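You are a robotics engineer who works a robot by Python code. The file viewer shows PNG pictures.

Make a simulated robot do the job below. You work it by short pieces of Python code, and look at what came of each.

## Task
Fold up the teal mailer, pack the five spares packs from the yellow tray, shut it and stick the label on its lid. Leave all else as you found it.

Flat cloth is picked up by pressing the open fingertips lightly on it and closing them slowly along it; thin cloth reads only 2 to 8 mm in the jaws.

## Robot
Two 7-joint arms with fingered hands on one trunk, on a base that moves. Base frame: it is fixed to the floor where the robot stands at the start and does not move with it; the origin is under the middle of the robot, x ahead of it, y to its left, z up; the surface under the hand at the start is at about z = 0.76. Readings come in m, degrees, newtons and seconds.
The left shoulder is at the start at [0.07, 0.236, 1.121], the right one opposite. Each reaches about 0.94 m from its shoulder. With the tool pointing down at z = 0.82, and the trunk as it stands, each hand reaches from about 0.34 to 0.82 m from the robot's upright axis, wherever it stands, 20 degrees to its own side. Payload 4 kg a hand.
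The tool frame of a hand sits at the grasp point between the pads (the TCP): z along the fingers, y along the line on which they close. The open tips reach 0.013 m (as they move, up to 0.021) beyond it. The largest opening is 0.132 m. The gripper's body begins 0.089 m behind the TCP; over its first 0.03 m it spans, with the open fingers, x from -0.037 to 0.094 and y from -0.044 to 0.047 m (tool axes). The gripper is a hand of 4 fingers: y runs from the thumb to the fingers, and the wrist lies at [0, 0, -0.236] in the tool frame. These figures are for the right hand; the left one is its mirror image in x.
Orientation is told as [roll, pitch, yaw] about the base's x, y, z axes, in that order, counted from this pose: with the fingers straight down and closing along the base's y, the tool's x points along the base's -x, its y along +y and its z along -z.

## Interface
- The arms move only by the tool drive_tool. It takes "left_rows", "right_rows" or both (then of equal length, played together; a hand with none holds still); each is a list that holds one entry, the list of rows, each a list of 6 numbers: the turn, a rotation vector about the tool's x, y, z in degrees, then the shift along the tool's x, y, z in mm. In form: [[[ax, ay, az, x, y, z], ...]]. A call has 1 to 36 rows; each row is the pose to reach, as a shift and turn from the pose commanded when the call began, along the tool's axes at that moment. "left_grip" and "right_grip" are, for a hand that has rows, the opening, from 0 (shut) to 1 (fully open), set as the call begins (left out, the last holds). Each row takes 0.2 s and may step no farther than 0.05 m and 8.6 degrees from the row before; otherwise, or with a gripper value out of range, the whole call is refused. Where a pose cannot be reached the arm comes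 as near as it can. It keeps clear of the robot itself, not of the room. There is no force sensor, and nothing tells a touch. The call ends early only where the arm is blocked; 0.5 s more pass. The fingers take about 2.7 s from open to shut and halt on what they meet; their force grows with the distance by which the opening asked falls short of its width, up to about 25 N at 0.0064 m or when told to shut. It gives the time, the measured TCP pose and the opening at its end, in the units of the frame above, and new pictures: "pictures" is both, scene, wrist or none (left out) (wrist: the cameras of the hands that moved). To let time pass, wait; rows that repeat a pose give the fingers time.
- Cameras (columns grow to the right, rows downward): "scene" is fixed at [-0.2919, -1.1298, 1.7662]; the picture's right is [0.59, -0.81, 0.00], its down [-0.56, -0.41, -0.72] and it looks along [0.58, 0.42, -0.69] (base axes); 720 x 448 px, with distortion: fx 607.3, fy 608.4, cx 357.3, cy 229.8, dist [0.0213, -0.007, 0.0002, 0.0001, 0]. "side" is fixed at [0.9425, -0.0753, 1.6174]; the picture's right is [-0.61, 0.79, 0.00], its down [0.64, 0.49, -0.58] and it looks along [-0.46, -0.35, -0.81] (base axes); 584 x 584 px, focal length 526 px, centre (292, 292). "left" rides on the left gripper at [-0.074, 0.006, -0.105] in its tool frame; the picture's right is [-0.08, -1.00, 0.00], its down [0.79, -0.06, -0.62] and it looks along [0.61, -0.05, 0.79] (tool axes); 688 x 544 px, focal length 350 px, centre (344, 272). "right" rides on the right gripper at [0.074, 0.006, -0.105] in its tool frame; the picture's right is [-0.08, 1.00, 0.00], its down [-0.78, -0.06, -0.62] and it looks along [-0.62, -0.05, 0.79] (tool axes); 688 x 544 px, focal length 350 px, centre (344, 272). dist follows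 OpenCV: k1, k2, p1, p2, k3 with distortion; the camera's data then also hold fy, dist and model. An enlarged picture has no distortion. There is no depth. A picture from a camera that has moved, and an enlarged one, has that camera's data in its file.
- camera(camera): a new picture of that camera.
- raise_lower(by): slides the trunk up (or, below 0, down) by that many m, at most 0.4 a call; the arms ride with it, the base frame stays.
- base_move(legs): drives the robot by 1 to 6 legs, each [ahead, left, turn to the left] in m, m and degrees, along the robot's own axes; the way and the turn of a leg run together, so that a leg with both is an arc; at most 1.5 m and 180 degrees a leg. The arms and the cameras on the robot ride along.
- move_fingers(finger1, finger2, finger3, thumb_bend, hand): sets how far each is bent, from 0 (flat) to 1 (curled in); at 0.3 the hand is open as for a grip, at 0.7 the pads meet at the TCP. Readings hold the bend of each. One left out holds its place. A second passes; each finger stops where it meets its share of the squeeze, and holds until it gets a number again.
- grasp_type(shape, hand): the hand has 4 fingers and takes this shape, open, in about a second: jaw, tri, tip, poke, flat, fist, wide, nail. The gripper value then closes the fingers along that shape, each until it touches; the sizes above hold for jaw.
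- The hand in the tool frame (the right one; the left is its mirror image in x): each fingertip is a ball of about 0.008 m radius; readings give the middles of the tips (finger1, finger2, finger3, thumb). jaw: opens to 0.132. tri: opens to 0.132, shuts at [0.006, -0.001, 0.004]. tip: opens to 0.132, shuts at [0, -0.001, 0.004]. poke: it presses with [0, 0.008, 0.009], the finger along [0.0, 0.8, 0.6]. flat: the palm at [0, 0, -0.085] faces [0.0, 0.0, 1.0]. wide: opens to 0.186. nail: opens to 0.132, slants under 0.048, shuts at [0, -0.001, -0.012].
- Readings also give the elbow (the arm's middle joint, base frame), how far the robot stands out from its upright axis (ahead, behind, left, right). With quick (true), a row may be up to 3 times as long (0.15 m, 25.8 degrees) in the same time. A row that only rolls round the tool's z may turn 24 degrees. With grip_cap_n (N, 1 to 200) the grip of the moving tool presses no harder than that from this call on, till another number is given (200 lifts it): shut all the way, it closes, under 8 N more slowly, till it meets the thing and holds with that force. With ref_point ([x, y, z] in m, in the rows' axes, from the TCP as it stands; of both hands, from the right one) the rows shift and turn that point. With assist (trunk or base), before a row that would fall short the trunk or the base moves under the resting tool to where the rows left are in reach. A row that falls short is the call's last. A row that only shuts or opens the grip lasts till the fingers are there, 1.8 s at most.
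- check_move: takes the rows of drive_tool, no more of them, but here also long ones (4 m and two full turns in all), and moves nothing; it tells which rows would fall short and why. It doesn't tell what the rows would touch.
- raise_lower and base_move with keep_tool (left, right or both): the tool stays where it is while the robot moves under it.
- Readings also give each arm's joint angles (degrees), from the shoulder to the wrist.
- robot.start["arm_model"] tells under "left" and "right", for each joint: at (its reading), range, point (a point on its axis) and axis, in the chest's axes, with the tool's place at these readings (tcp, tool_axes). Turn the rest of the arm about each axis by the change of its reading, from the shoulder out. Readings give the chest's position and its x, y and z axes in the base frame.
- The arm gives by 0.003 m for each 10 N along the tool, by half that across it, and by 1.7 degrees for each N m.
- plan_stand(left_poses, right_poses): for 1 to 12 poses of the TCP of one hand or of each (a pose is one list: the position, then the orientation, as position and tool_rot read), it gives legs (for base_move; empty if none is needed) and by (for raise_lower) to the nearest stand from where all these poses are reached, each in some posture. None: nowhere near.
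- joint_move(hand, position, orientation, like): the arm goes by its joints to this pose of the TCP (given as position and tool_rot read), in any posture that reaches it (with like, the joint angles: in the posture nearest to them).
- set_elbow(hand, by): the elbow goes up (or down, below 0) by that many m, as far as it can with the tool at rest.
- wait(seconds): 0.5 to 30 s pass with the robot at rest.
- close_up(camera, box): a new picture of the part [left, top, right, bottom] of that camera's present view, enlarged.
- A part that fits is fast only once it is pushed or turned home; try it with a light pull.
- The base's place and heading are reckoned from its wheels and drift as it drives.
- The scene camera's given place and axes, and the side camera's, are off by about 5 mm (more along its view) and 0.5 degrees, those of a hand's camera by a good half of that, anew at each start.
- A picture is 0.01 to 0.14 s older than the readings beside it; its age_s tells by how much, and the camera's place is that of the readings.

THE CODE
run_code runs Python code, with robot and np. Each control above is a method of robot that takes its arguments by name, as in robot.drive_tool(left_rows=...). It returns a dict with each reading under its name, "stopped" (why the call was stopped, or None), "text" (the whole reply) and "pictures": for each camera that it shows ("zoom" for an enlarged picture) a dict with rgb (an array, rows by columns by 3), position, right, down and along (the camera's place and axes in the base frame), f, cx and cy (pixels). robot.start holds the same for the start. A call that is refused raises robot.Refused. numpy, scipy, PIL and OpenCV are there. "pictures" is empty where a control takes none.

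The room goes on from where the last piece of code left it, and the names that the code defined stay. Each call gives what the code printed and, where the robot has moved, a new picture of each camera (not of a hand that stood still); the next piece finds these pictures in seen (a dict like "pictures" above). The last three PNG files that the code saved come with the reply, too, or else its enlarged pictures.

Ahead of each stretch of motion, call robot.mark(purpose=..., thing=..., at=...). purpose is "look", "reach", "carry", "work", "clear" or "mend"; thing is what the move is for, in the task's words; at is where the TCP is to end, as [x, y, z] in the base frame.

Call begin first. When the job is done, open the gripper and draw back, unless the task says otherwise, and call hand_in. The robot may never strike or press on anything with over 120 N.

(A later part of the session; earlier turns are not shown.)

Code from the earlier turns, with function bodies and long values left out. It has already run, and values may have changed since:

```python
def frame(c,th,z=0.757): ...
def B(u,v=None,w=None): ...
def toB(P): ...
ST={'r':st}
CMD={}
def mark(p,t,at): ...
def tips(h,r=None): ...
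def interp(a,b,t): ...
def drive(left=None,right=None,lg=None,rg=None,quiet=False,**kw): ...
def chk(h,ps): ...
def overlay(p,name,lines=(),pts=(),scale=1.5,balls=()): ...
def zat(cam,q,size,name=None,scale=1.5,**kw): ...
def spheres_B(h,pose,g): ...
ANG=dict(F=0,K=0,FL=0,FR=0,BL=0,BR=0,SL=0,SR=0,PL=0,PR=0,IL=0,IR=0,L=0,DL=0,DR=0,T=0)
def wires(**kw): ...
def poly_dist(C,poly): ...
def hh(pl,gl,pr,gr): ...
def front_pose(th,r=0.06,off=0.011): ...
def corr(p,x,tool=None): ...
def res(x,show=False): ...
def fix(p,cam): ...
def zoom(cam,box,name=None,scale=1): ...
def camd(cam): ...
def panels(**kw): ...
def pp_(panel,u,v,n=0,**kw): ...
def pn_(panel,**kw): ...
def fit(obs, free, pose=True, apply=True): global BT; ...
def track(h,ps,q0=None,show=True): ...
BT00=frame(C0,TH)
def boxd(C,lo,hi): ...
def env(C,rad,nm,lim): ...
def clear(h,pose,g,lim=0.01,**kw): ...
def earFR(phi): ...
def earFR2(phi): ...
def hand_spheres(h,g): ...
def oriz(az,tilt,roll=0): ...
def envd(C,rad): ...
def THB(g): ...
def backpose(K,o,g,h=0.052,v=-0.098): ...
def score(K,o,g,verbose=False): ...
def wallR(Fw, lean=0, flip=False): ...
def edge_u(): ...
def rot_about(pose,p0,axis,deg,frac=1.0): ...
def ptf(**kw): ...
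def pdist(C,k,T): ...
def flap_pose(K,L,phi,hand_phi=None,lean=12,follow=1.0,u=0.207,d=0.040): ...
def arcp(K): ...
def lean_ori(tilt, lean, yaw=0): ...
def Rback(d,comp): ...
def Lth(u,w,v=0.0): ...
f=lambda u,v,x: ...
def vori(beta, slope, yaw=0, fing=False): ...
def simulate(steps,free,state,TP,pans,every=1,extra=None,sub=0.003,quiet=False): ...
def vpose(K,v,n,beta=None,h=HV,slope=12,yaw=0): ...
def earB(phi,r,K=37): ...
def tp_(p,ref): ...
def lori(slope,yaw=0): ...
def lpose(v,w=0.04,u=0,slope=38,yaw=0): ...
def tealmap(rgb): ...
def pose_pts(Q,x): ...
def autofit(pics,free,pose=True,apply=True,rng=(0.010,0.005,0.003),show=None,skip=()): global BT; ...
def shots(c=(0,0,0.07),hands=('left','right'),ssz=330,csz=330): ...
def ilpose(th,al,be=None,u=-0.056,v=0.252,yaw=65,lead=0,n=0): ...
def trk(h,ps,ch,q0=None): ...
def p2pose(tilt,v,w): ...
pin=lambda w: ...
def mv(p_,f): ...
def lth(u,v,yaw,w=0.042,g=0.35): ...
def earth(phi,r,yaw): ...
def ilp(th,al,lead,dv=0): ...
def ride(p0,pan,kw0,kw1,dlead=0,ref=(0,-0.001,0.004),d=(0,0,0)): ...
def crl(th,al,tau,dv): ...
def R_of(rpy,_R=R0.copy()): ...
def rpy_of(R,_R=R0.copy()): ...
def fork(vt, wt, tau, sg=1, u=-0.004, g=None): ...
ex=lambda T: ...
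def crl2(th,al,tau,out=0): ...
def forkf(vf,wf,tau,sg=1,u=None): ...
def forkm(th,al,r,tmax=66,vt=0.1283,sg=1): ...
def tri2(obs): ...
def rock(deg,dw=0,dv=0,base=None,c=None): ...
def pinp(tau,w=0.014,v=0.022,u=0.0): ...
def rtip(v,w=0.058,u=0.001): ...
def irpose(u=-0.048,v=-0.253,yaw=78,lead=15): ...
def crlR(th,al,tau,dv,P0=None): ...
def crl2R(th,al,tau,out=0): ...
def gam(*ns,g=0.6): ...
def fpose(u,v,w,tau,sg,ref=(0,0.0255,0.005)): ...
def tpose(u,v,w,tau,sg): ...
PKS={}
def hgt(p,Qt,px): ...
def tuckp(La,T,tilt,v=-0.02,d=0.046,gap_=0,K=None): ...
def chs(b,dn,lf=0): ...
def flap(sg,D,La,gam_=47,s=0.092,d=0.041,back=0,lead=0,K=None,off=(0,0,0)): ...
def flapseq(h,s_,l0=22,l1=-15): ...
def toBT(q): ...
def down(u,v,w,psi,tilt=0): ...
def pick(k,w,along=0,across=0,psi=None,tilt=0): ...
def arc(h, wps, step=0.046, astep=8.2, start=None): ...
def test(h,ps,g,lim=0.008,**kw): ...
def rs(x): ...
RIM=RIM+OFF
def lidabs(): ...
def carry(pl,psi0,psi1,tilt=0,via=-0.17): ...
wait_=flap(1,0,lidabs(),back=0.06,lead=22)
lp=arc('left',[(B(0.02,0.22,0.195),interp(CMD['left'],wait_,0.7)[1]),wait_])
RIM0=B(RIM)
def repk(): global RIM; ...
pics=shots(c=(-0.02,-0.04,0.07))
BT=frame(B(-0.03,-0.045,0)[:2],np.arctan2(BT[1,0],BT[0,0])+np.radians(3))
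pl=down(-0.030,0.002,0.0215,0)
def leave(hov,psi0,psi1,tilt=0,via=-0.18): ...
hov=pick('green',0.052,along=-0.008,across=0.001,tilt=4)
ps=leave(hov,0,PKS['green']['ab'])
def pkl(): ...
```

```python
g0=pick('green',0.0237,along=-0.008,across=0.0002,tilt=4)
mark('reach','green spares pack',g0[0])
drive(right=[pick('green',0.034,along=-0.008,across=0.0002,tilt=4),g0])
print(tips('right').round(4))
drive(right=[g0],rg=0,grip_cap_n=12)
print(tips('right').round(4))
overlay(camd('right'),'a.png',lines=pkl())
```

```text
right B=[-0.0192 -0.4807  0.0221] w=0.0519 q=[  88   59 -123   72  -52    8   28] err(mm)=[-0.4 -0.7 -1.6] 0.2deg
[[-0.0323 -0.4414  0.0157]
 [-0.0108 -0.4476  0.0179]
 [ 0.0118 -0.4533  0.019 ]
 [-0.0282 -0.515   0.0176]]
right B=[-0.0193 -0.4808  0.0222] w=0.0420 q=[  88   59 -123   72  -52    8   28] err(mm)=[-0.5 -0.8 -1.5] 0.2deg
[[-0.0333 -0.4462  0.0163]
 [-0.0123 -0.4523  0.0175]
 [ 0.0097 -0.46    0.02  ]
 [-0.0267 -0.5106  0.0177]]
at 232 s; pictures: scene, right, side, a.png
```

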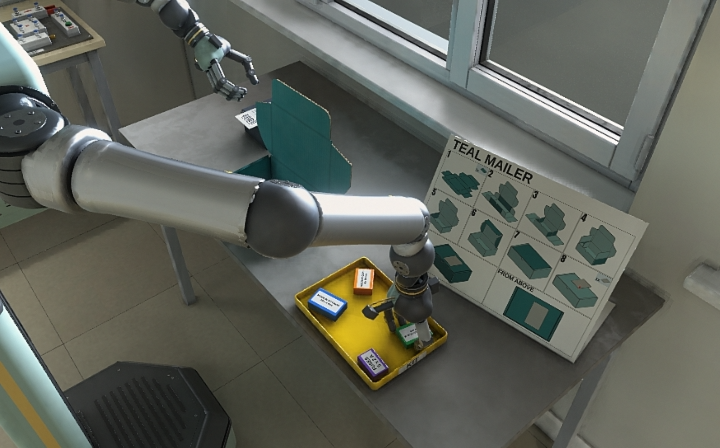

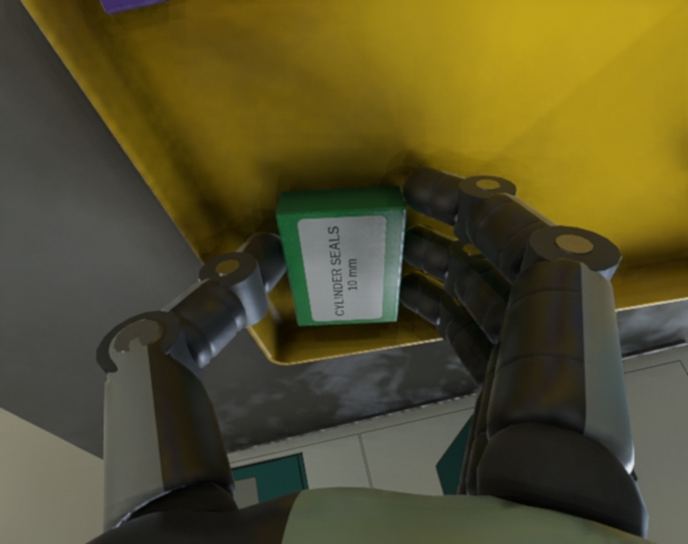

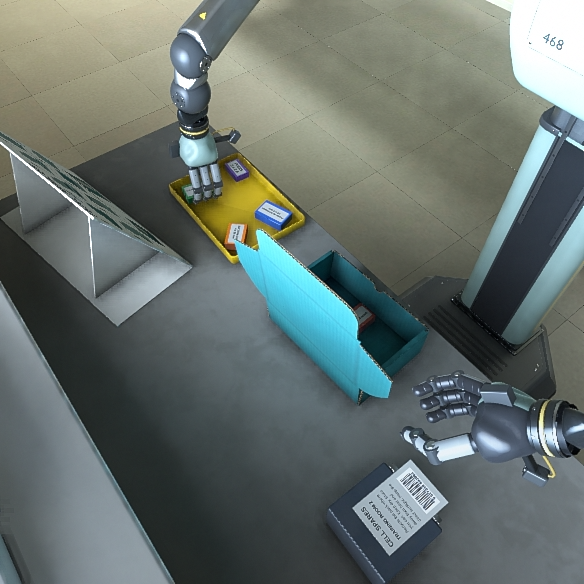

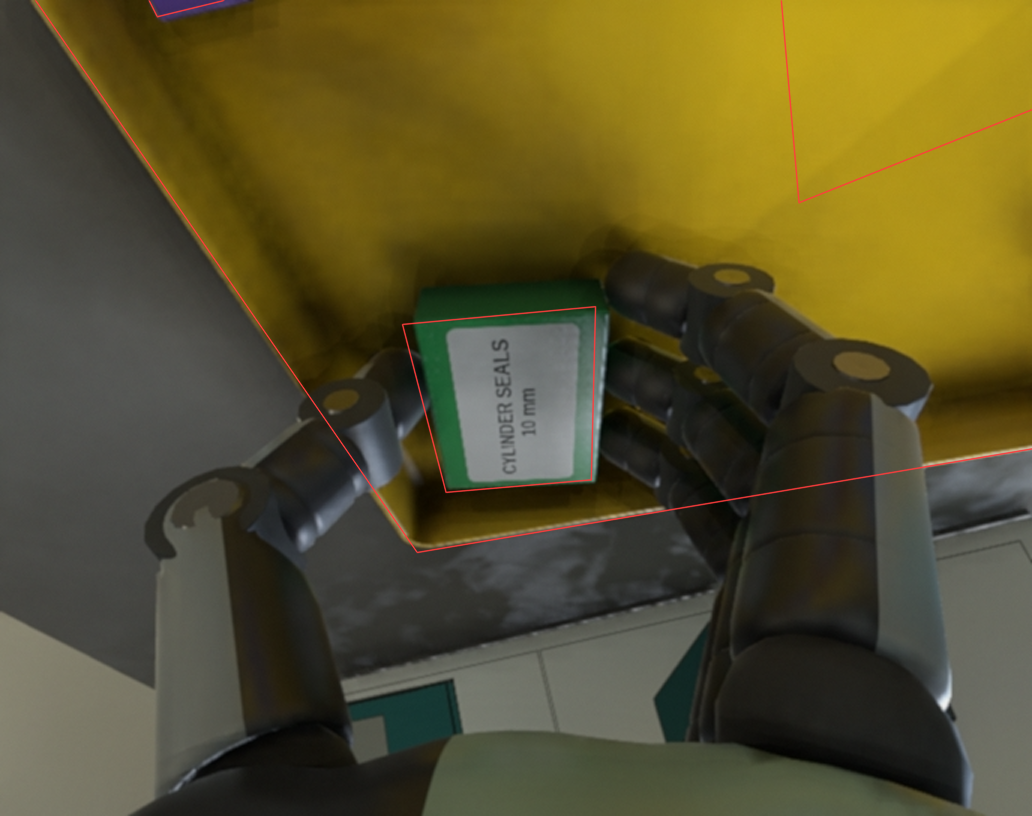

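```python
def carry(pl,psi0,psi1,tilt=0,via=-0.18):
    c=toB(CMD['right'][0]); q=toB(pl[0]); m=lambda t:psi0+(psi1-psi0)*t
    um=min(q[0],0.0)
    return arc('right',[down(c[0],c[1]+0.003,0.058,m(0.02),tilt),down((c[0]+um)/2-0.012,(c[1]+via)/2-0.03,0.108,m(0.35),tilt),down(um-0.012,via,0.128,m(0.75),tilt),down(min(q[0],0.018),q[1]-0.014,0.118,m(0.99),tilt),down(q[0]-0.001,q[1],0.07,psi1,tilt),pl])
pl=down(0.0315,0.002,0.0222,2.5,4)
ps=carry(pl,PKS['green']['ab'],2.5,4); test('right',ps,0.32,0.014)
mark('carry','green spares pack',pl[0]); drive(right=ps,grip_cap_n=12)
overlay(camd('right'),'a.png',lines=wires()); p=zat('side',(0,0,0.05),300,'b.png',lines=wires())
```

```text
0 [-0.019 -0.477  0.056] tray:f1.3.00 12
13 [0.031 0.002 0.046] L:box 13
14 [0.032 0.002 0.022] floor:f1.3.00 1, L:box 11, table:f1.3.00 3
15 rows, max step [0.043 1.917]
right max err 0.0 min margin 11 end q [  82.    8. -112.   74.  -64.   -4.   61.] elbow [-0.13 -0.21  0.45]
right B=[0.0299 0.0036 0.0247] w=0.0402 q=[  84    8 -115   75  -62   -3   62] err(mm)=[-1.6  1.6  2.5] 0.3deg
at 236 s; pictures: scene, right, side, a.png, b.png
```

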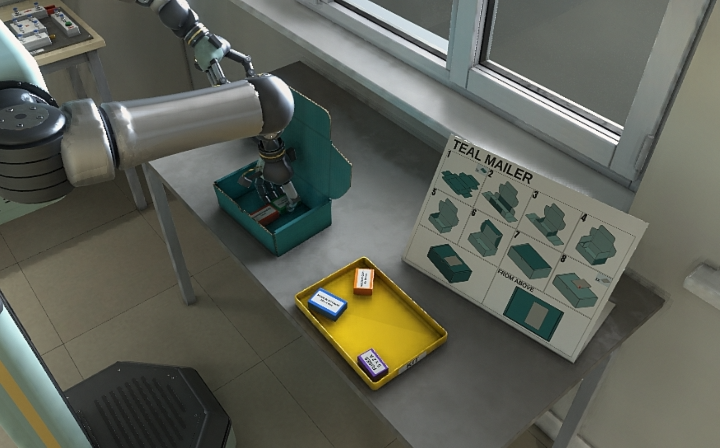

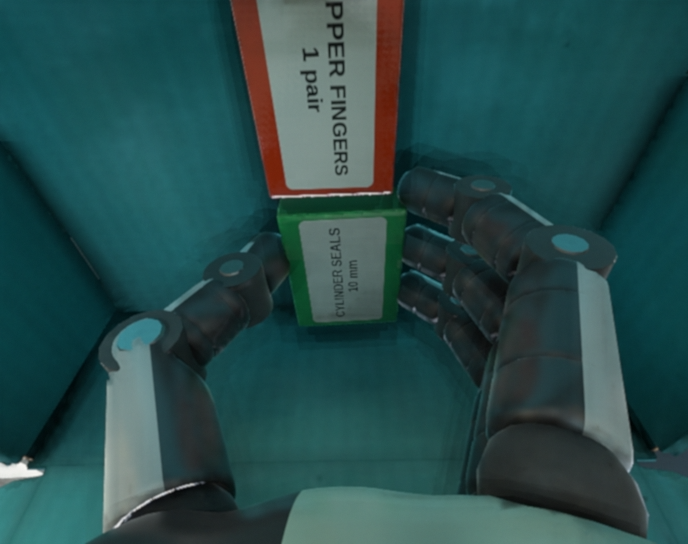

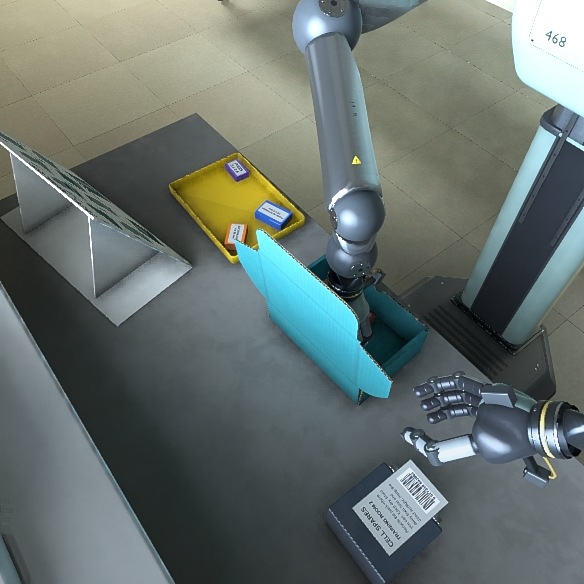

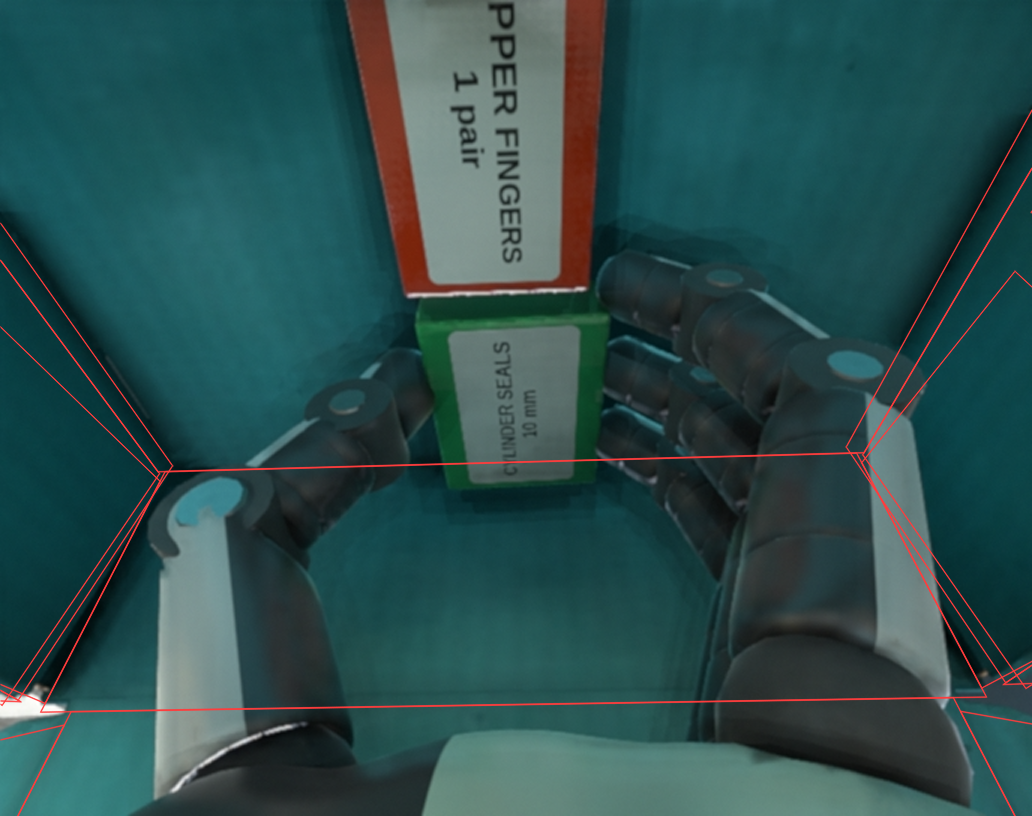

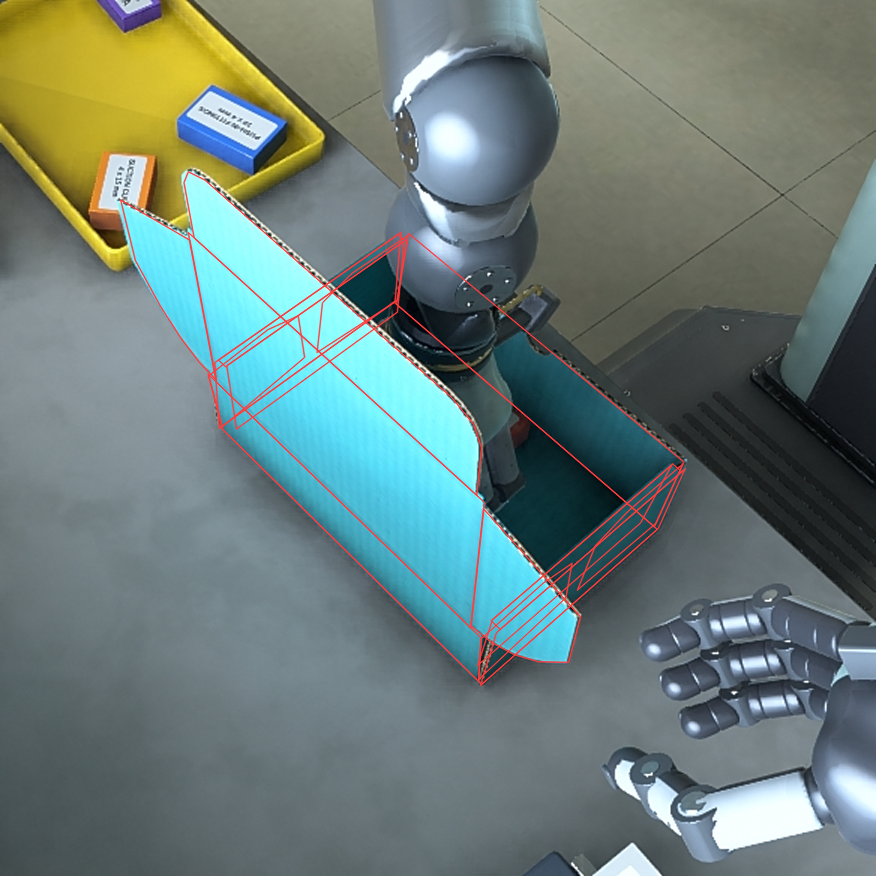

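```python
def rimclr(p,g):
    C,rad,nm=spheres_B('right',p,g); best=(1,'')
    for i in range(4):
        a,b=RIM[i],RIM[i+1]; poly=np.array([a,b,[b[0],b[1],0.004],[a[0],a[1],0.004]]); d=poly_dist(C,poly)-rad-0.002; j=d.argmin()
        if d[j]<best[0]: best=(round(float(d[j]),4),nm[j])
    return best
for al in (0,-0.004,-0.007):
    print('orange',al,rimclr(pick('orange',0.0235,along=al,across=-0.001),0.39))
for al in (0,0.004,0.008):
    print('blue',al,rimclr(pick('blue',0.0235,along=al,across=0.001),0.41))
pl2=(CMD['right'][0]-np.array([0,0,0.003]),CMD['right'][1])
mark('carry','green spares pack',pl2[0]); drive(right=[pl2])
mark('clear','green spares pack',pl2[0]); drive(right=[pl2],rg=0.40)
def leave(hov,psi0,psi1,tilt=0,via=-0.18,t0=0):
    c=toB(CMD['right'][0]); q=toB(hov[0]); m=lambda t:psi0+(psi1-psi0)*t
    um=min(c[0],0.0)
    return arc('right',[down(c[0]-0.001,c[1],0.075,psi0,t0),down(min(c[0],0.01),c[1]-0.012,0.118,m(0.05),t0),down(um-0.015,via,0.128,m(0.55),t0/2),down(q[0]-0.006,q[1]+0.025,0.098,m(0.93),tilt),hov])
hov=pick('orange',0.052,along=-0.004,across=-0.001)
ps=leave(hov,2.5,PKS['orange']['ab'],t0=4); test('right',ps,0.40,0.012)
mark('reach','orange spares pack',hov[0]); drive(right=ps)
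overlay(camd('right'),'a.png',lines=pkl())
```

```text
orange 0 (-0.0025, 'f3.2.50')
orange -0.004 (0.0003, 'f3.2.50')
orange -0.007 (0.0024, 'f3.2.50')
blue 0 (-0.0013, 'th.2.50')
blue 0.004 (-0.0002, 'th.2.50')
blue 0.008 (0.001, 'th.2.50')
right B=[0.0307 0.0035 0.0223] w=0.0402 q=[  84    8 -115   74  -61   -3   62] err(mm)=[-0.8  1.5  3.1] 0.3deg
right B=[0.0306 0.0026 0.0219] w=0.0536 q=[  84    8 -115   74  -61   -3   62] err(mm)=[-0.9  0.6  2.7] 0.4deg
10 [ 0.005 -0.315  0.052] tray:f1.3.00 9
11 rows, max step [0.044 6.174]
right max err 0.0 min margin 14 end q [  87.   47. -114.   82.  -64.    1.  -11.] elbow [-0.23 -0.42  0.49]
right B=[ 0.0043 -0.315   0.0537] w=0.0531 q=[  93   45 -125   85  -58    5   -6] err(mm)=[-0.8 -0.3  1.7] 0.1deg
at 241 s; pictures: scene, right, side, a.png
```

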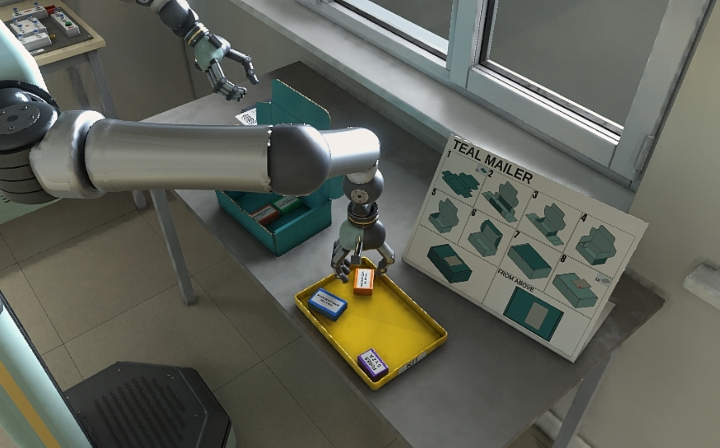

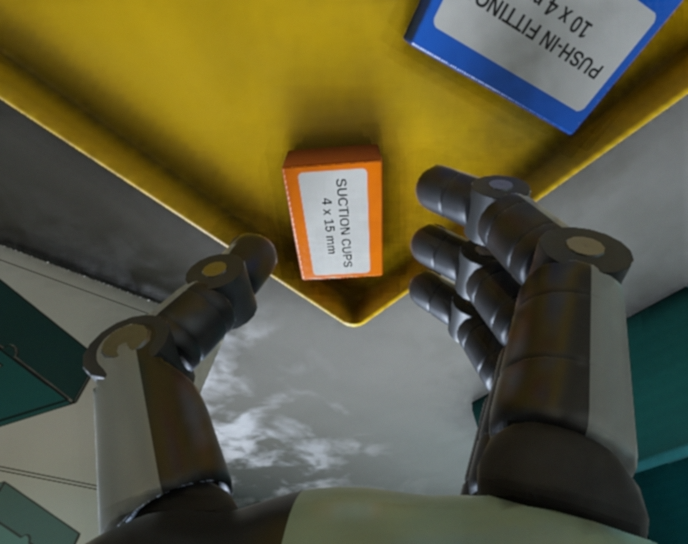

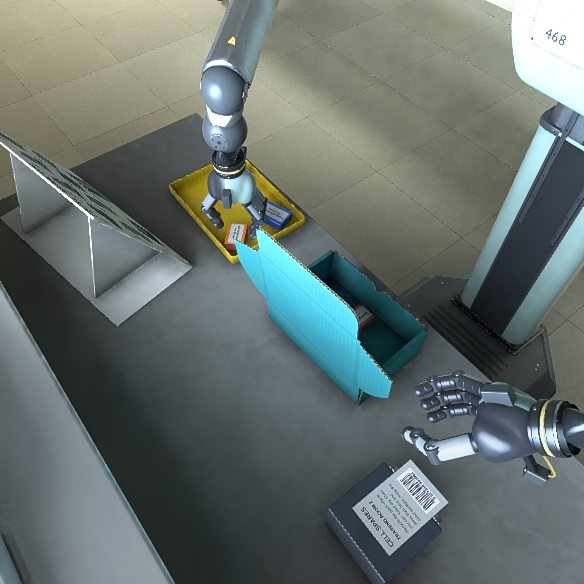

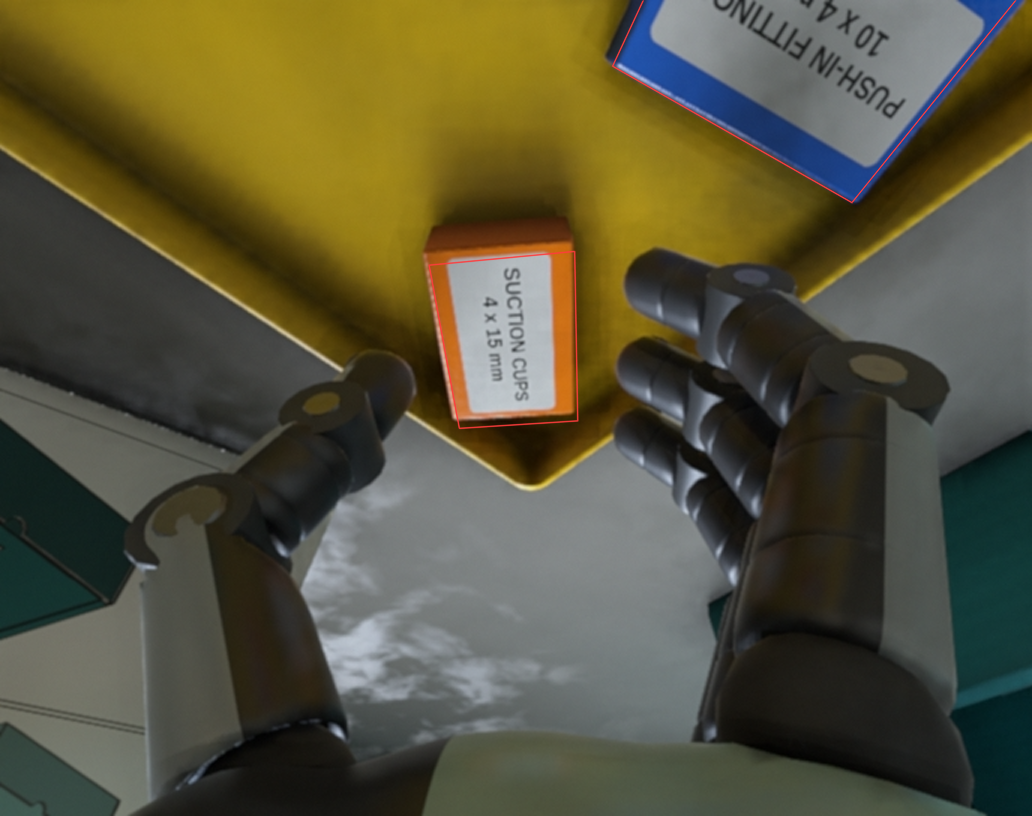

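```python
kw=dict(along=-0.0095,across=-0.003)
g0=pick('orange',0.0225,**kw)
mark('reach','orange spares pack',g0[0])
drive(right=[pick('orange',0.036,**kw),g0])
drive(right=[g0],rg=0,grip_cap_n=12)
print(tips('right').round(4))
overlay(camd('right'),'a.png',lines=pkl()+[RIM[i:i+2] for i in range(4)])
pl=down(0.001,0.061,0.0225,90)
ps=carry(pl,PKS['orange']['ab'],90); test('right',ps,0.30,0.016); print(hh(CMD['left'],0.28,pl,0.3))
```

```text
right B=[ 0.0015 -0.3213  0.0229] w=0.0531 q=[  89   44 -123   82  -56    4   -8] err(mm)=[-1.  -1.4  0.4] 0.1deg
right B=[ 0.0015 -0.3213  0.0231] w=0.0356 q=[  89   44 -123   82  -56    4   -8] err(mm)=[-1.  -1.4  0.6] 0.1deg
[[-0.0329 -0.319   0.0167]
 [-0.015  -0.3033  0.0184]
 [ 0.0012 -0.2869  0.0175]
 [ 0.0205 -0.3418  0.0193]]
0 [ 0.003 -0.317  0.055] tray:f1.3.00 11
13 [0.001 0.061 0.022] floor:f1.3.00 3, table:f1.3.00 5
14 rows, max step [0.043 7.637]
right max err 0.0 min margin 13 end q [  82.   -1. -115.   69.  -64.    1.  -22.] elbow [-0.13 -0.16  0.46]
f3.2.50-wr 124
at 244 s; pictures: scene, right, side, a.png
```

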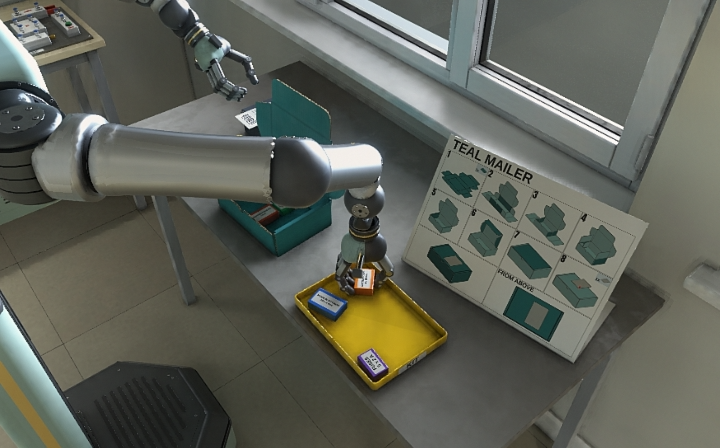

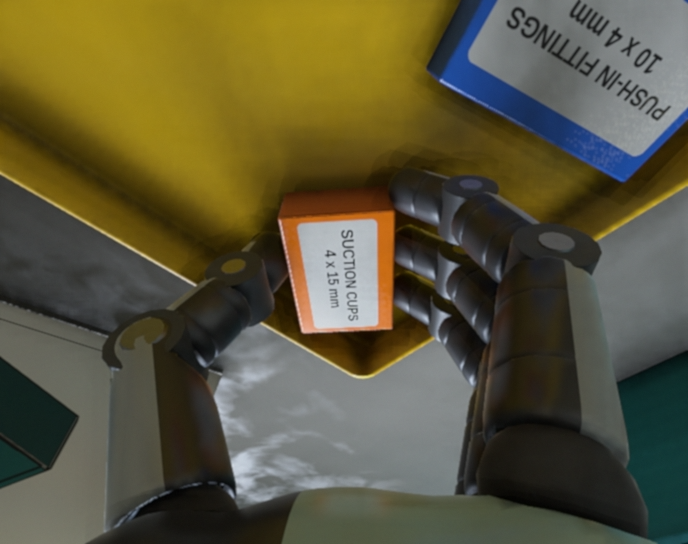

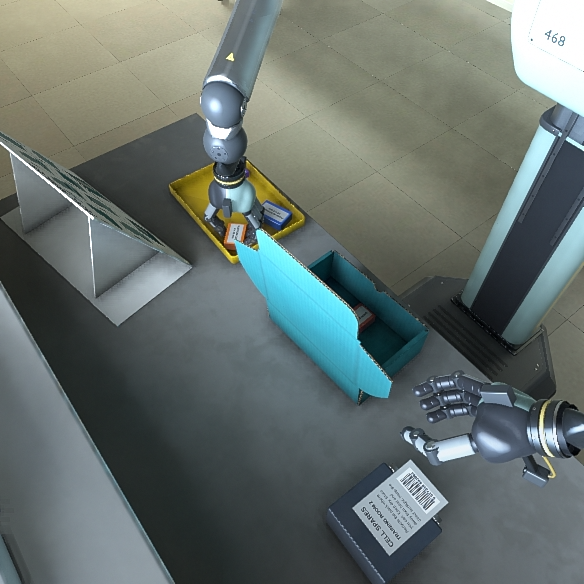

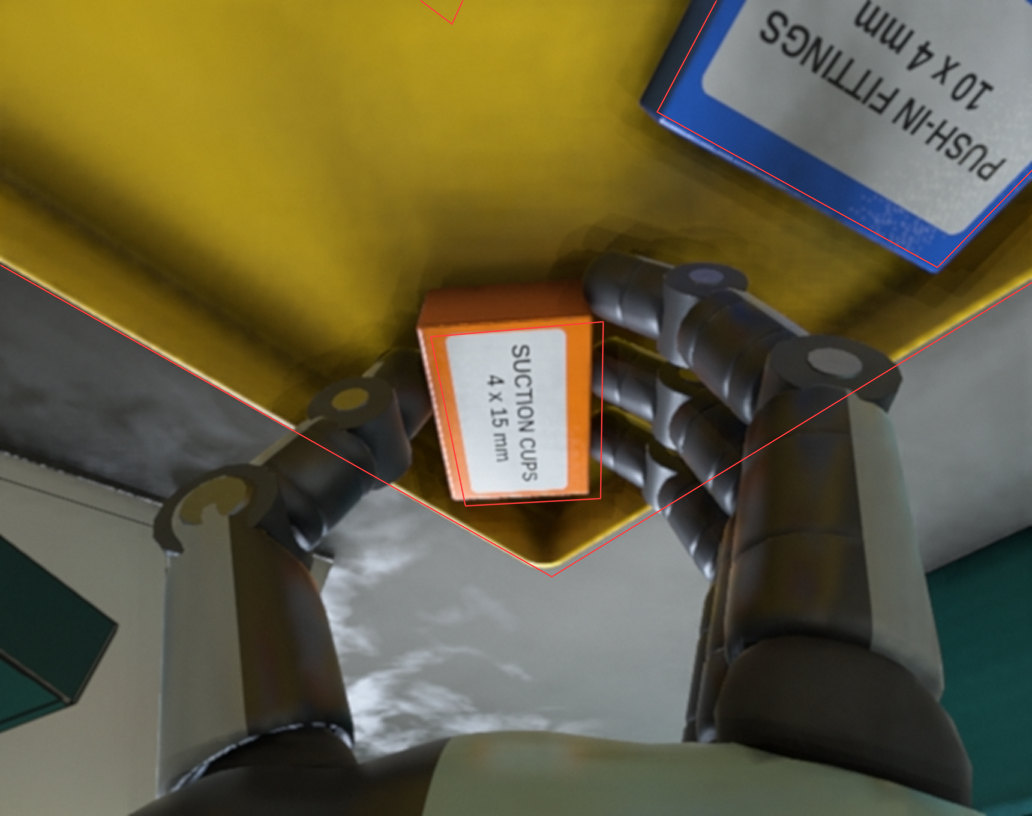

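```python
pl=down(0.001,0.057,0.0208,90)
ps=carry(pl,PKS['orange']['ab'],90)
mark('carry','orange spares pack',pl[0]); drive(right=ps,grip_cap_n=12)
overlay(camd('right'),'a.png',lines=wires())
hov=pick('blue',0.052,along=0.007,across=0.002)
print(PKS['blue']['ab'])
```

```text
right B=[0.0019 0.0576 0.0235] w=0.0356 q=[  86   -1 -120   73  -60    4  -18] err(mm)=[0.9 0.6 2.7] 0.2deg
-75.97430696853726
at 248 s; pictures: scene, right, side, a.png
```

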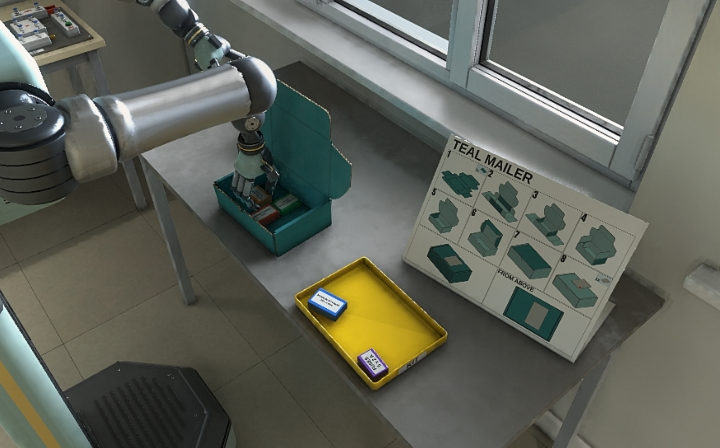

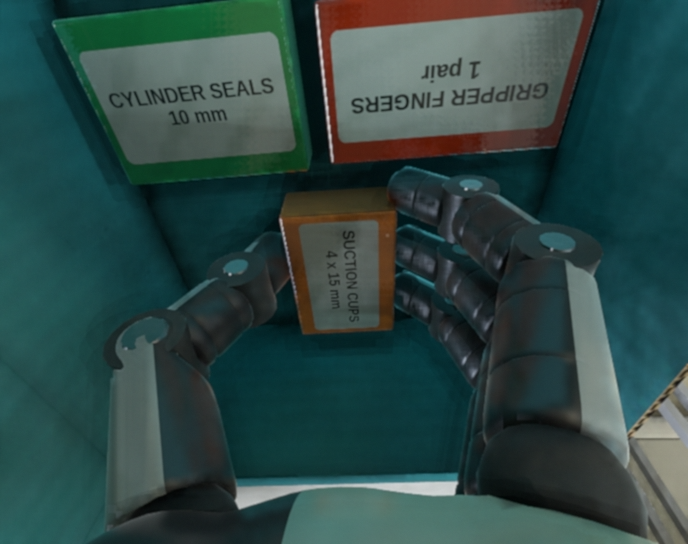

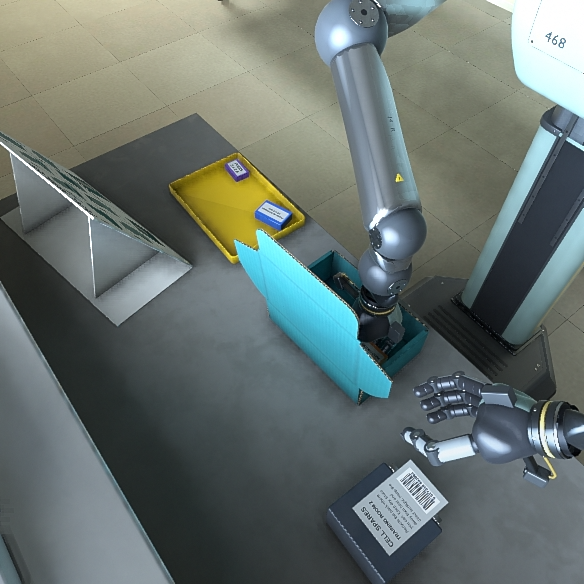

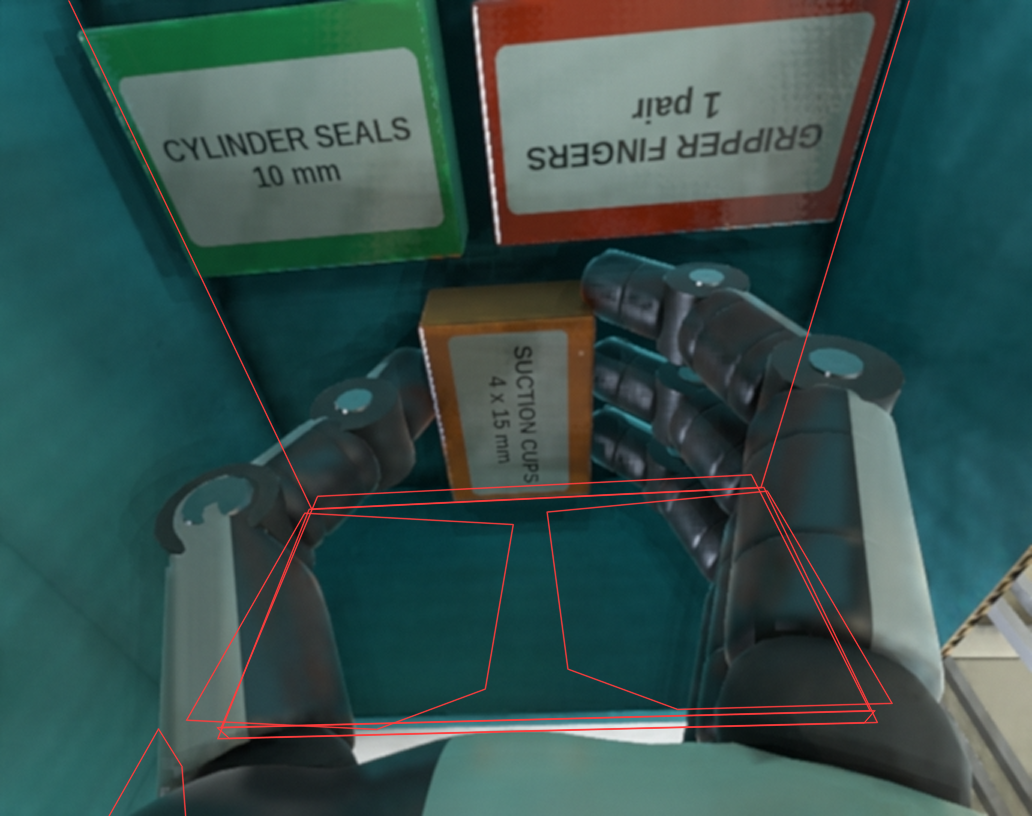

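```python
pl2=(CMD['right'][0]-np.array([0,0,0.0015]),CMD['right'][1])
mark('clear','orange spares pack',pl2[0]); drive(right=[pl2]); drive(right=[pl2],rg=0.41)
q=toB(hov[0]); a1=PKS['blue']['ab']
ps=arc('right',[down(0.001,0.057,0.075,90),down(-0.002,0.045,0.118,80),down(-0.02,-0.06,0.135,35),down(-0.05,-0.19,0.13,-20),down(q[0]+0.008,q[1]+0.02,0.092,a1+10),hov],astep=8.5)
test('right',ps,0.41,0.012); chk('right',ps)
mark('reach','blue spares pack',hov[0]); drive(right=ps)
overlay(camd('right'),'a.png',lines=pkl()+[RIM[i:i+2] for i in range(4)]); p=zat('side',(0,0,0.05),300,'b.png',lines=wires())
```

```text
right B=[0.0019 0.0572 0.0216] w=0.0356 q=[  86   -1 -120   73  -60    4  -18] err(mm)=[0.9 0.2 2.3] 0.2deg
right B=[0.0016 0.0572 0.0211] w=0.0535 q=[  86   -1 -120   73  -60    4  -18] err(mm)=[0.6 0.2 1.8] 0.2deg
21 [-0.088 -0.317  0.052] tray:f1.3.00 9
22 rows, max step [0.045 8.343]
right max err 0.0 min margin 13 end q [  82.   61. -108.  102.  -66.   -9.  112.] elbow [-0.3  -0.47  0.48]
every row is in reach
right fingertips at the last pose, as now bent (base frame): [[0.361, -0.581, 0.804], [0.36, -0.604, 0.804], [0.363, -0.627, 0.804], [0.29, -0.607, 0.805]]
right B=[-0.0898 -0.3171  0.0541] w=0.0536 q=[  87   60 -114  104  -64   -8  115] err(mm)=[-2.2 -0.2  2.1] 0.3deg
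at 256 s; pictures: scene, right, side, a.png, b.png
```

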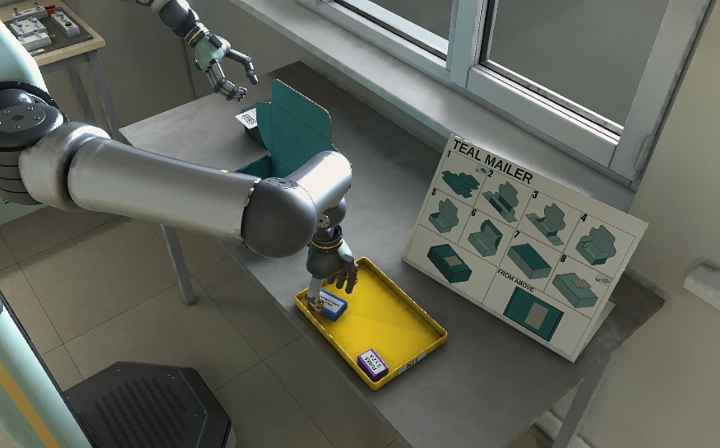

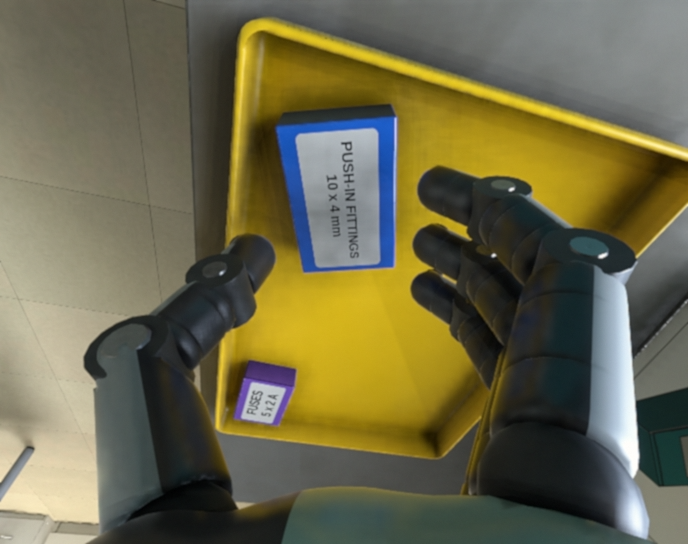

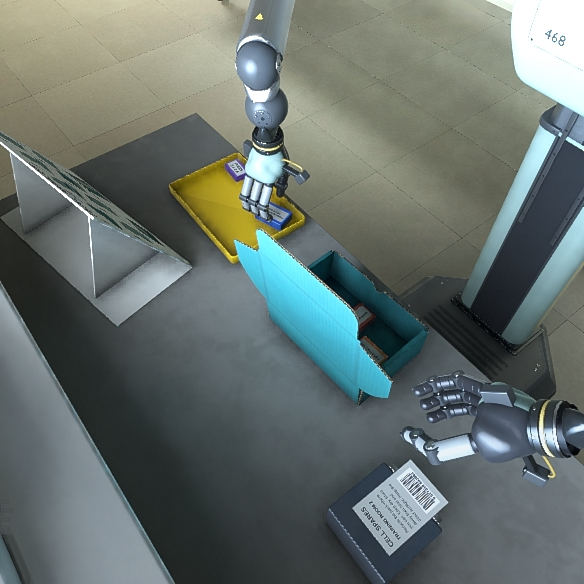

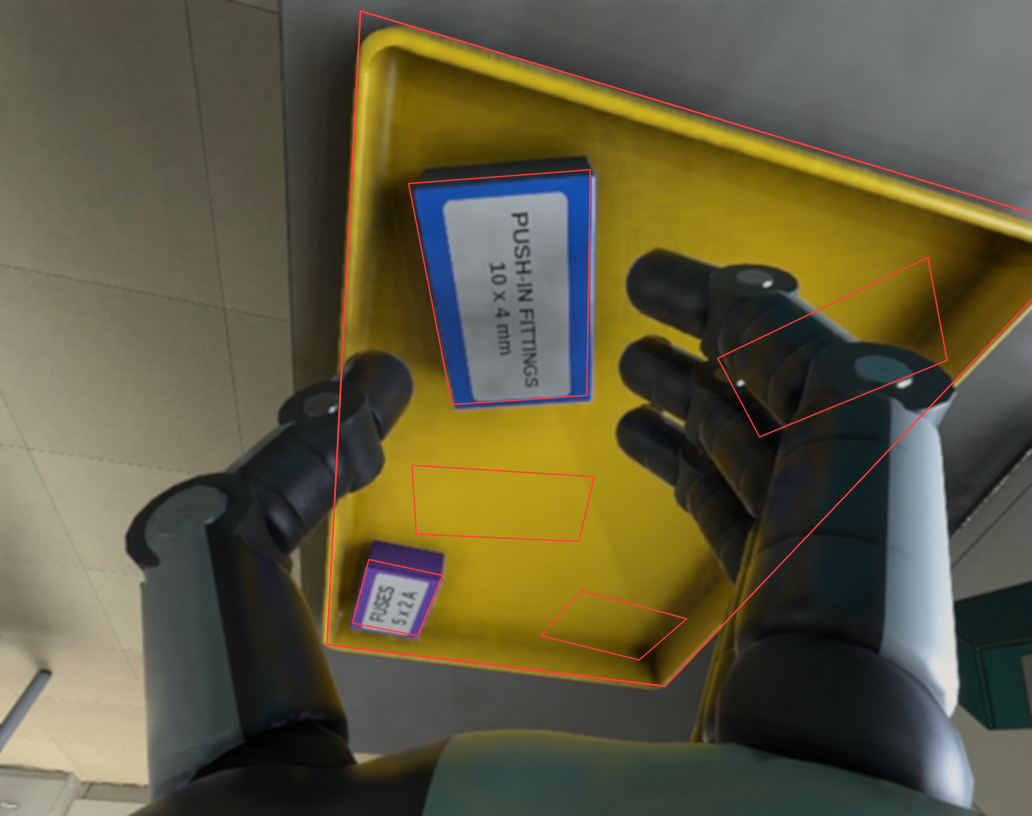

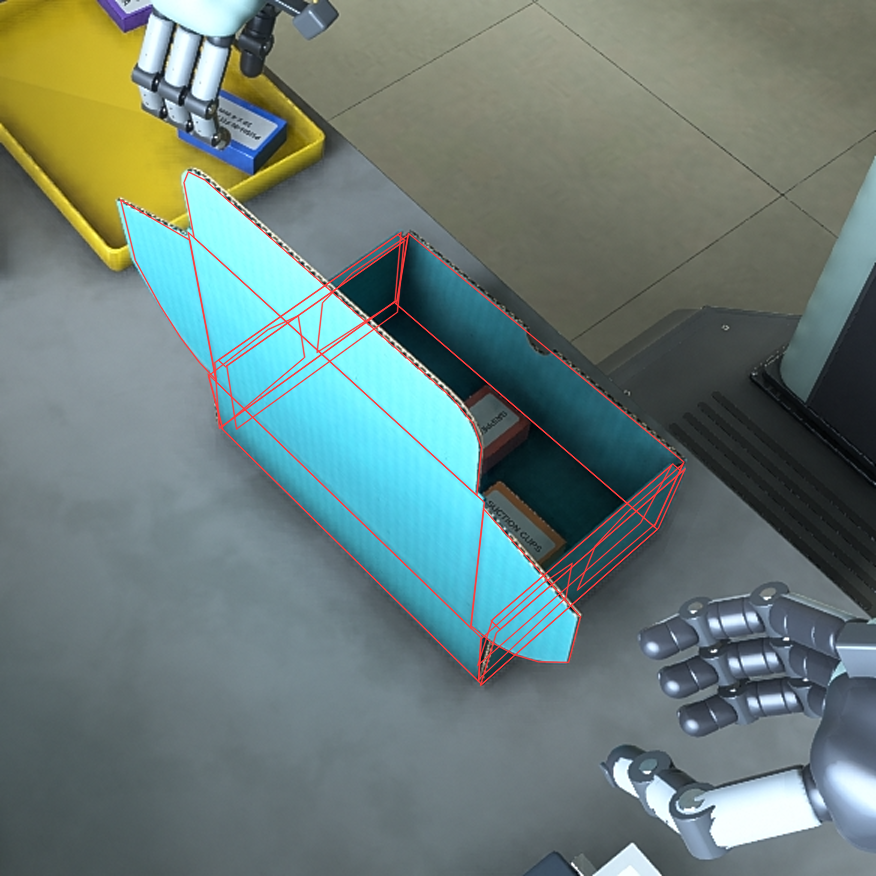

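```python
kw=dict(along=0.006,across=0.0045)
g0=pick('blue',0.022,**kw)
mark('reach','blue spares pack',g0[0])
drive(right=[pick('blue',0.036,**kw),g0])
r=drive(right=[g0],rg=0,grip_cap_n=12)
print(tips('right').round(4))
overlay(camd('right'),'a.png',lines=pkl()+[RIM[i:i+2] for i in range(4)])
pl=down(0.006,-0.066,0.021,-90)
ps=carry(pl,PKS['blue']['ab'],-90); test('right',ps,0.34,0.016); chk('right',ps)
print(clear('right',pl,0.42,0.02))
```

```text
right B=[-0.0854 -0.3135  0.0219] w=0.0536 q=[  83   58 -114  100  -60   -9  113] err(mm)=[ 0.   1.8 -0.1] 0.2deg
right B=[-0.0853 -0.3133  0.0217] w=0.0405 q=[  83   58 -114  100  -60   -9  113] err(mm)=[ 0.1  1.9 -0.3] 0.2deg
[[-0.0646 -0.2844  0.017 ]
 [-0.0589 -0.3067  0.0164]
 [-0.053  -0.3293  0.0166]
 [-0.1144 -0.3206  0.019 ]]
0 [-0.085 -0.313  0.056] tray:f1.3.00 12
7 [ 0.005 -0.068  0.091] PR:f3.3.00 14, IR:f3.3.00 14
8 [ 0.006 -0.066  0.046] PR:f3.1.50 13, IR:f3.1.50 13
9 [ 0.006 -0.066  0.021] floor:f1.3.00 2, PR:f3.0.75 12, IR:f3.1.00 12, table:f1.3.00 4
10 rows, max step [0.045 3.273]
right max err 0.0 min margin 9 end q [  78.   20. -106.   79.  -69.   -7.  146.] elbow [-0.15 -0.28  0.44]
every row is in reach
right fingertips at the last pose, as now bent (base frame): [[0.499, -0.36, 0.773], [0.494, -0.383, 0.773], [0.49, -0.405, 0.773], [0.437, -0.372, 0.775]]
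floor:f1.3.00 2, F:th.1.00 19, K:f3.1.00 17, BR:f3.1.00 16, SR:f3.1.00 19, PR:f3.0.75 12, IR:f3.1.00 12, table:f1.3.00 4
at 258 s; pictures: scene, right, side, a.png
```

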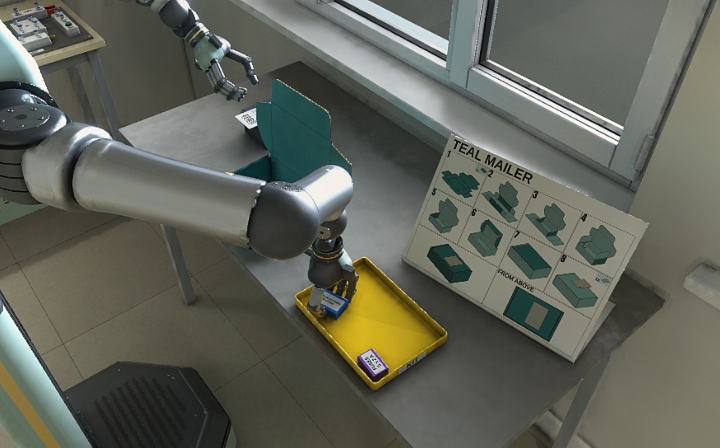

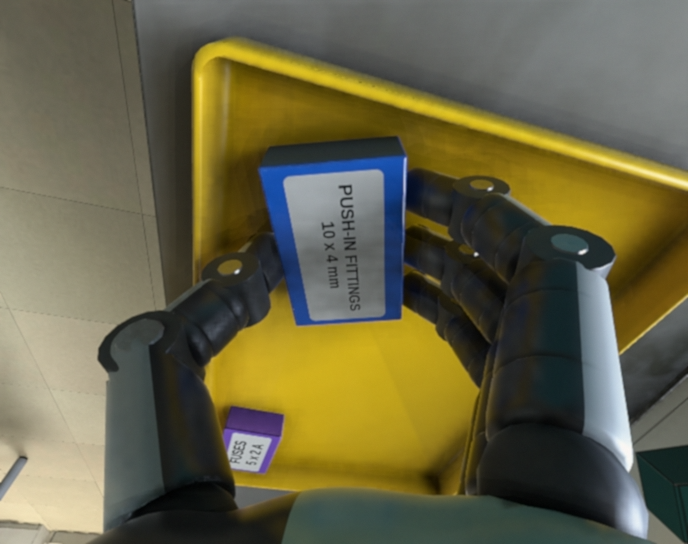

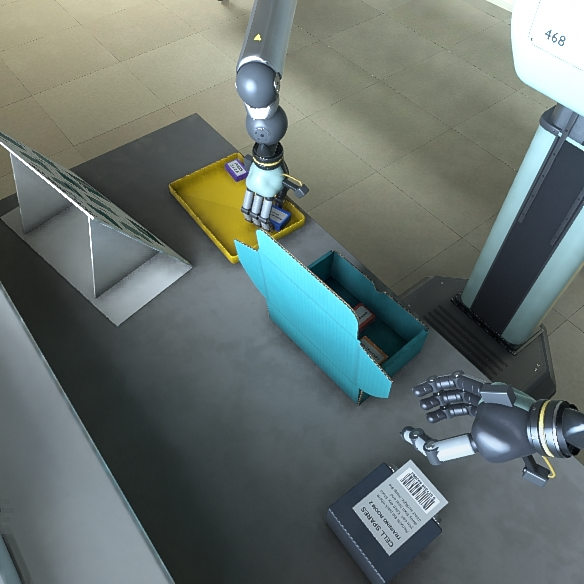

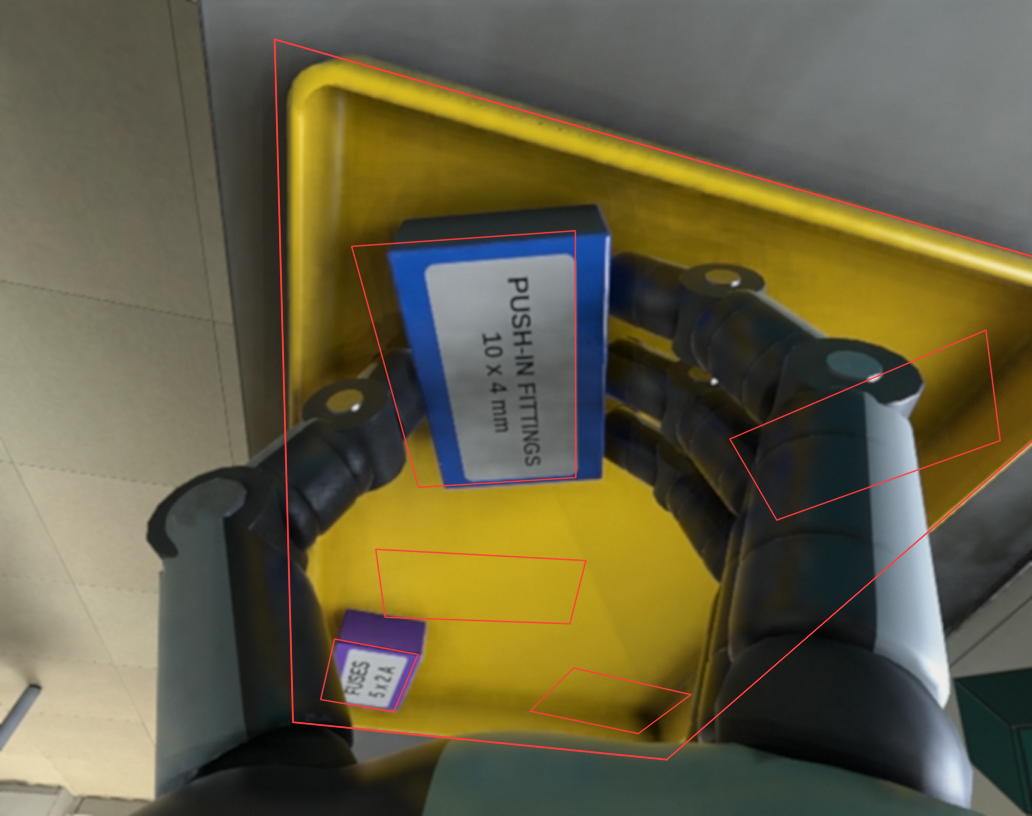

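```python
pl=down(0.006,-0.0645,0.0195,-90)
ps=carry(pl,PKS['blue']['ab'],-90)
mark('carry','blue spares pack',pl[0]); drive(right=ps,grip_cap_n=12)
overlay(camd('right'),'a.png',lines=wires())
zs=zat('scene',PKS['purple']['cb'],70,'b.png',lines=pkl()[-2:]); zd=zat('side',PKS['purple']['cb'],60,'c.png',lines=pkl()[-2:])
```

```text
right B=[ 0.0056 -0.061   0.0204] w=0.0402 q=[  83   18 -113   82  -64   -3  151] err(mm)=[-0.4  3.5  0.9] 0.2deg
at 261 s; pictures: scene, right, side, a.png, b.png, c.png
```

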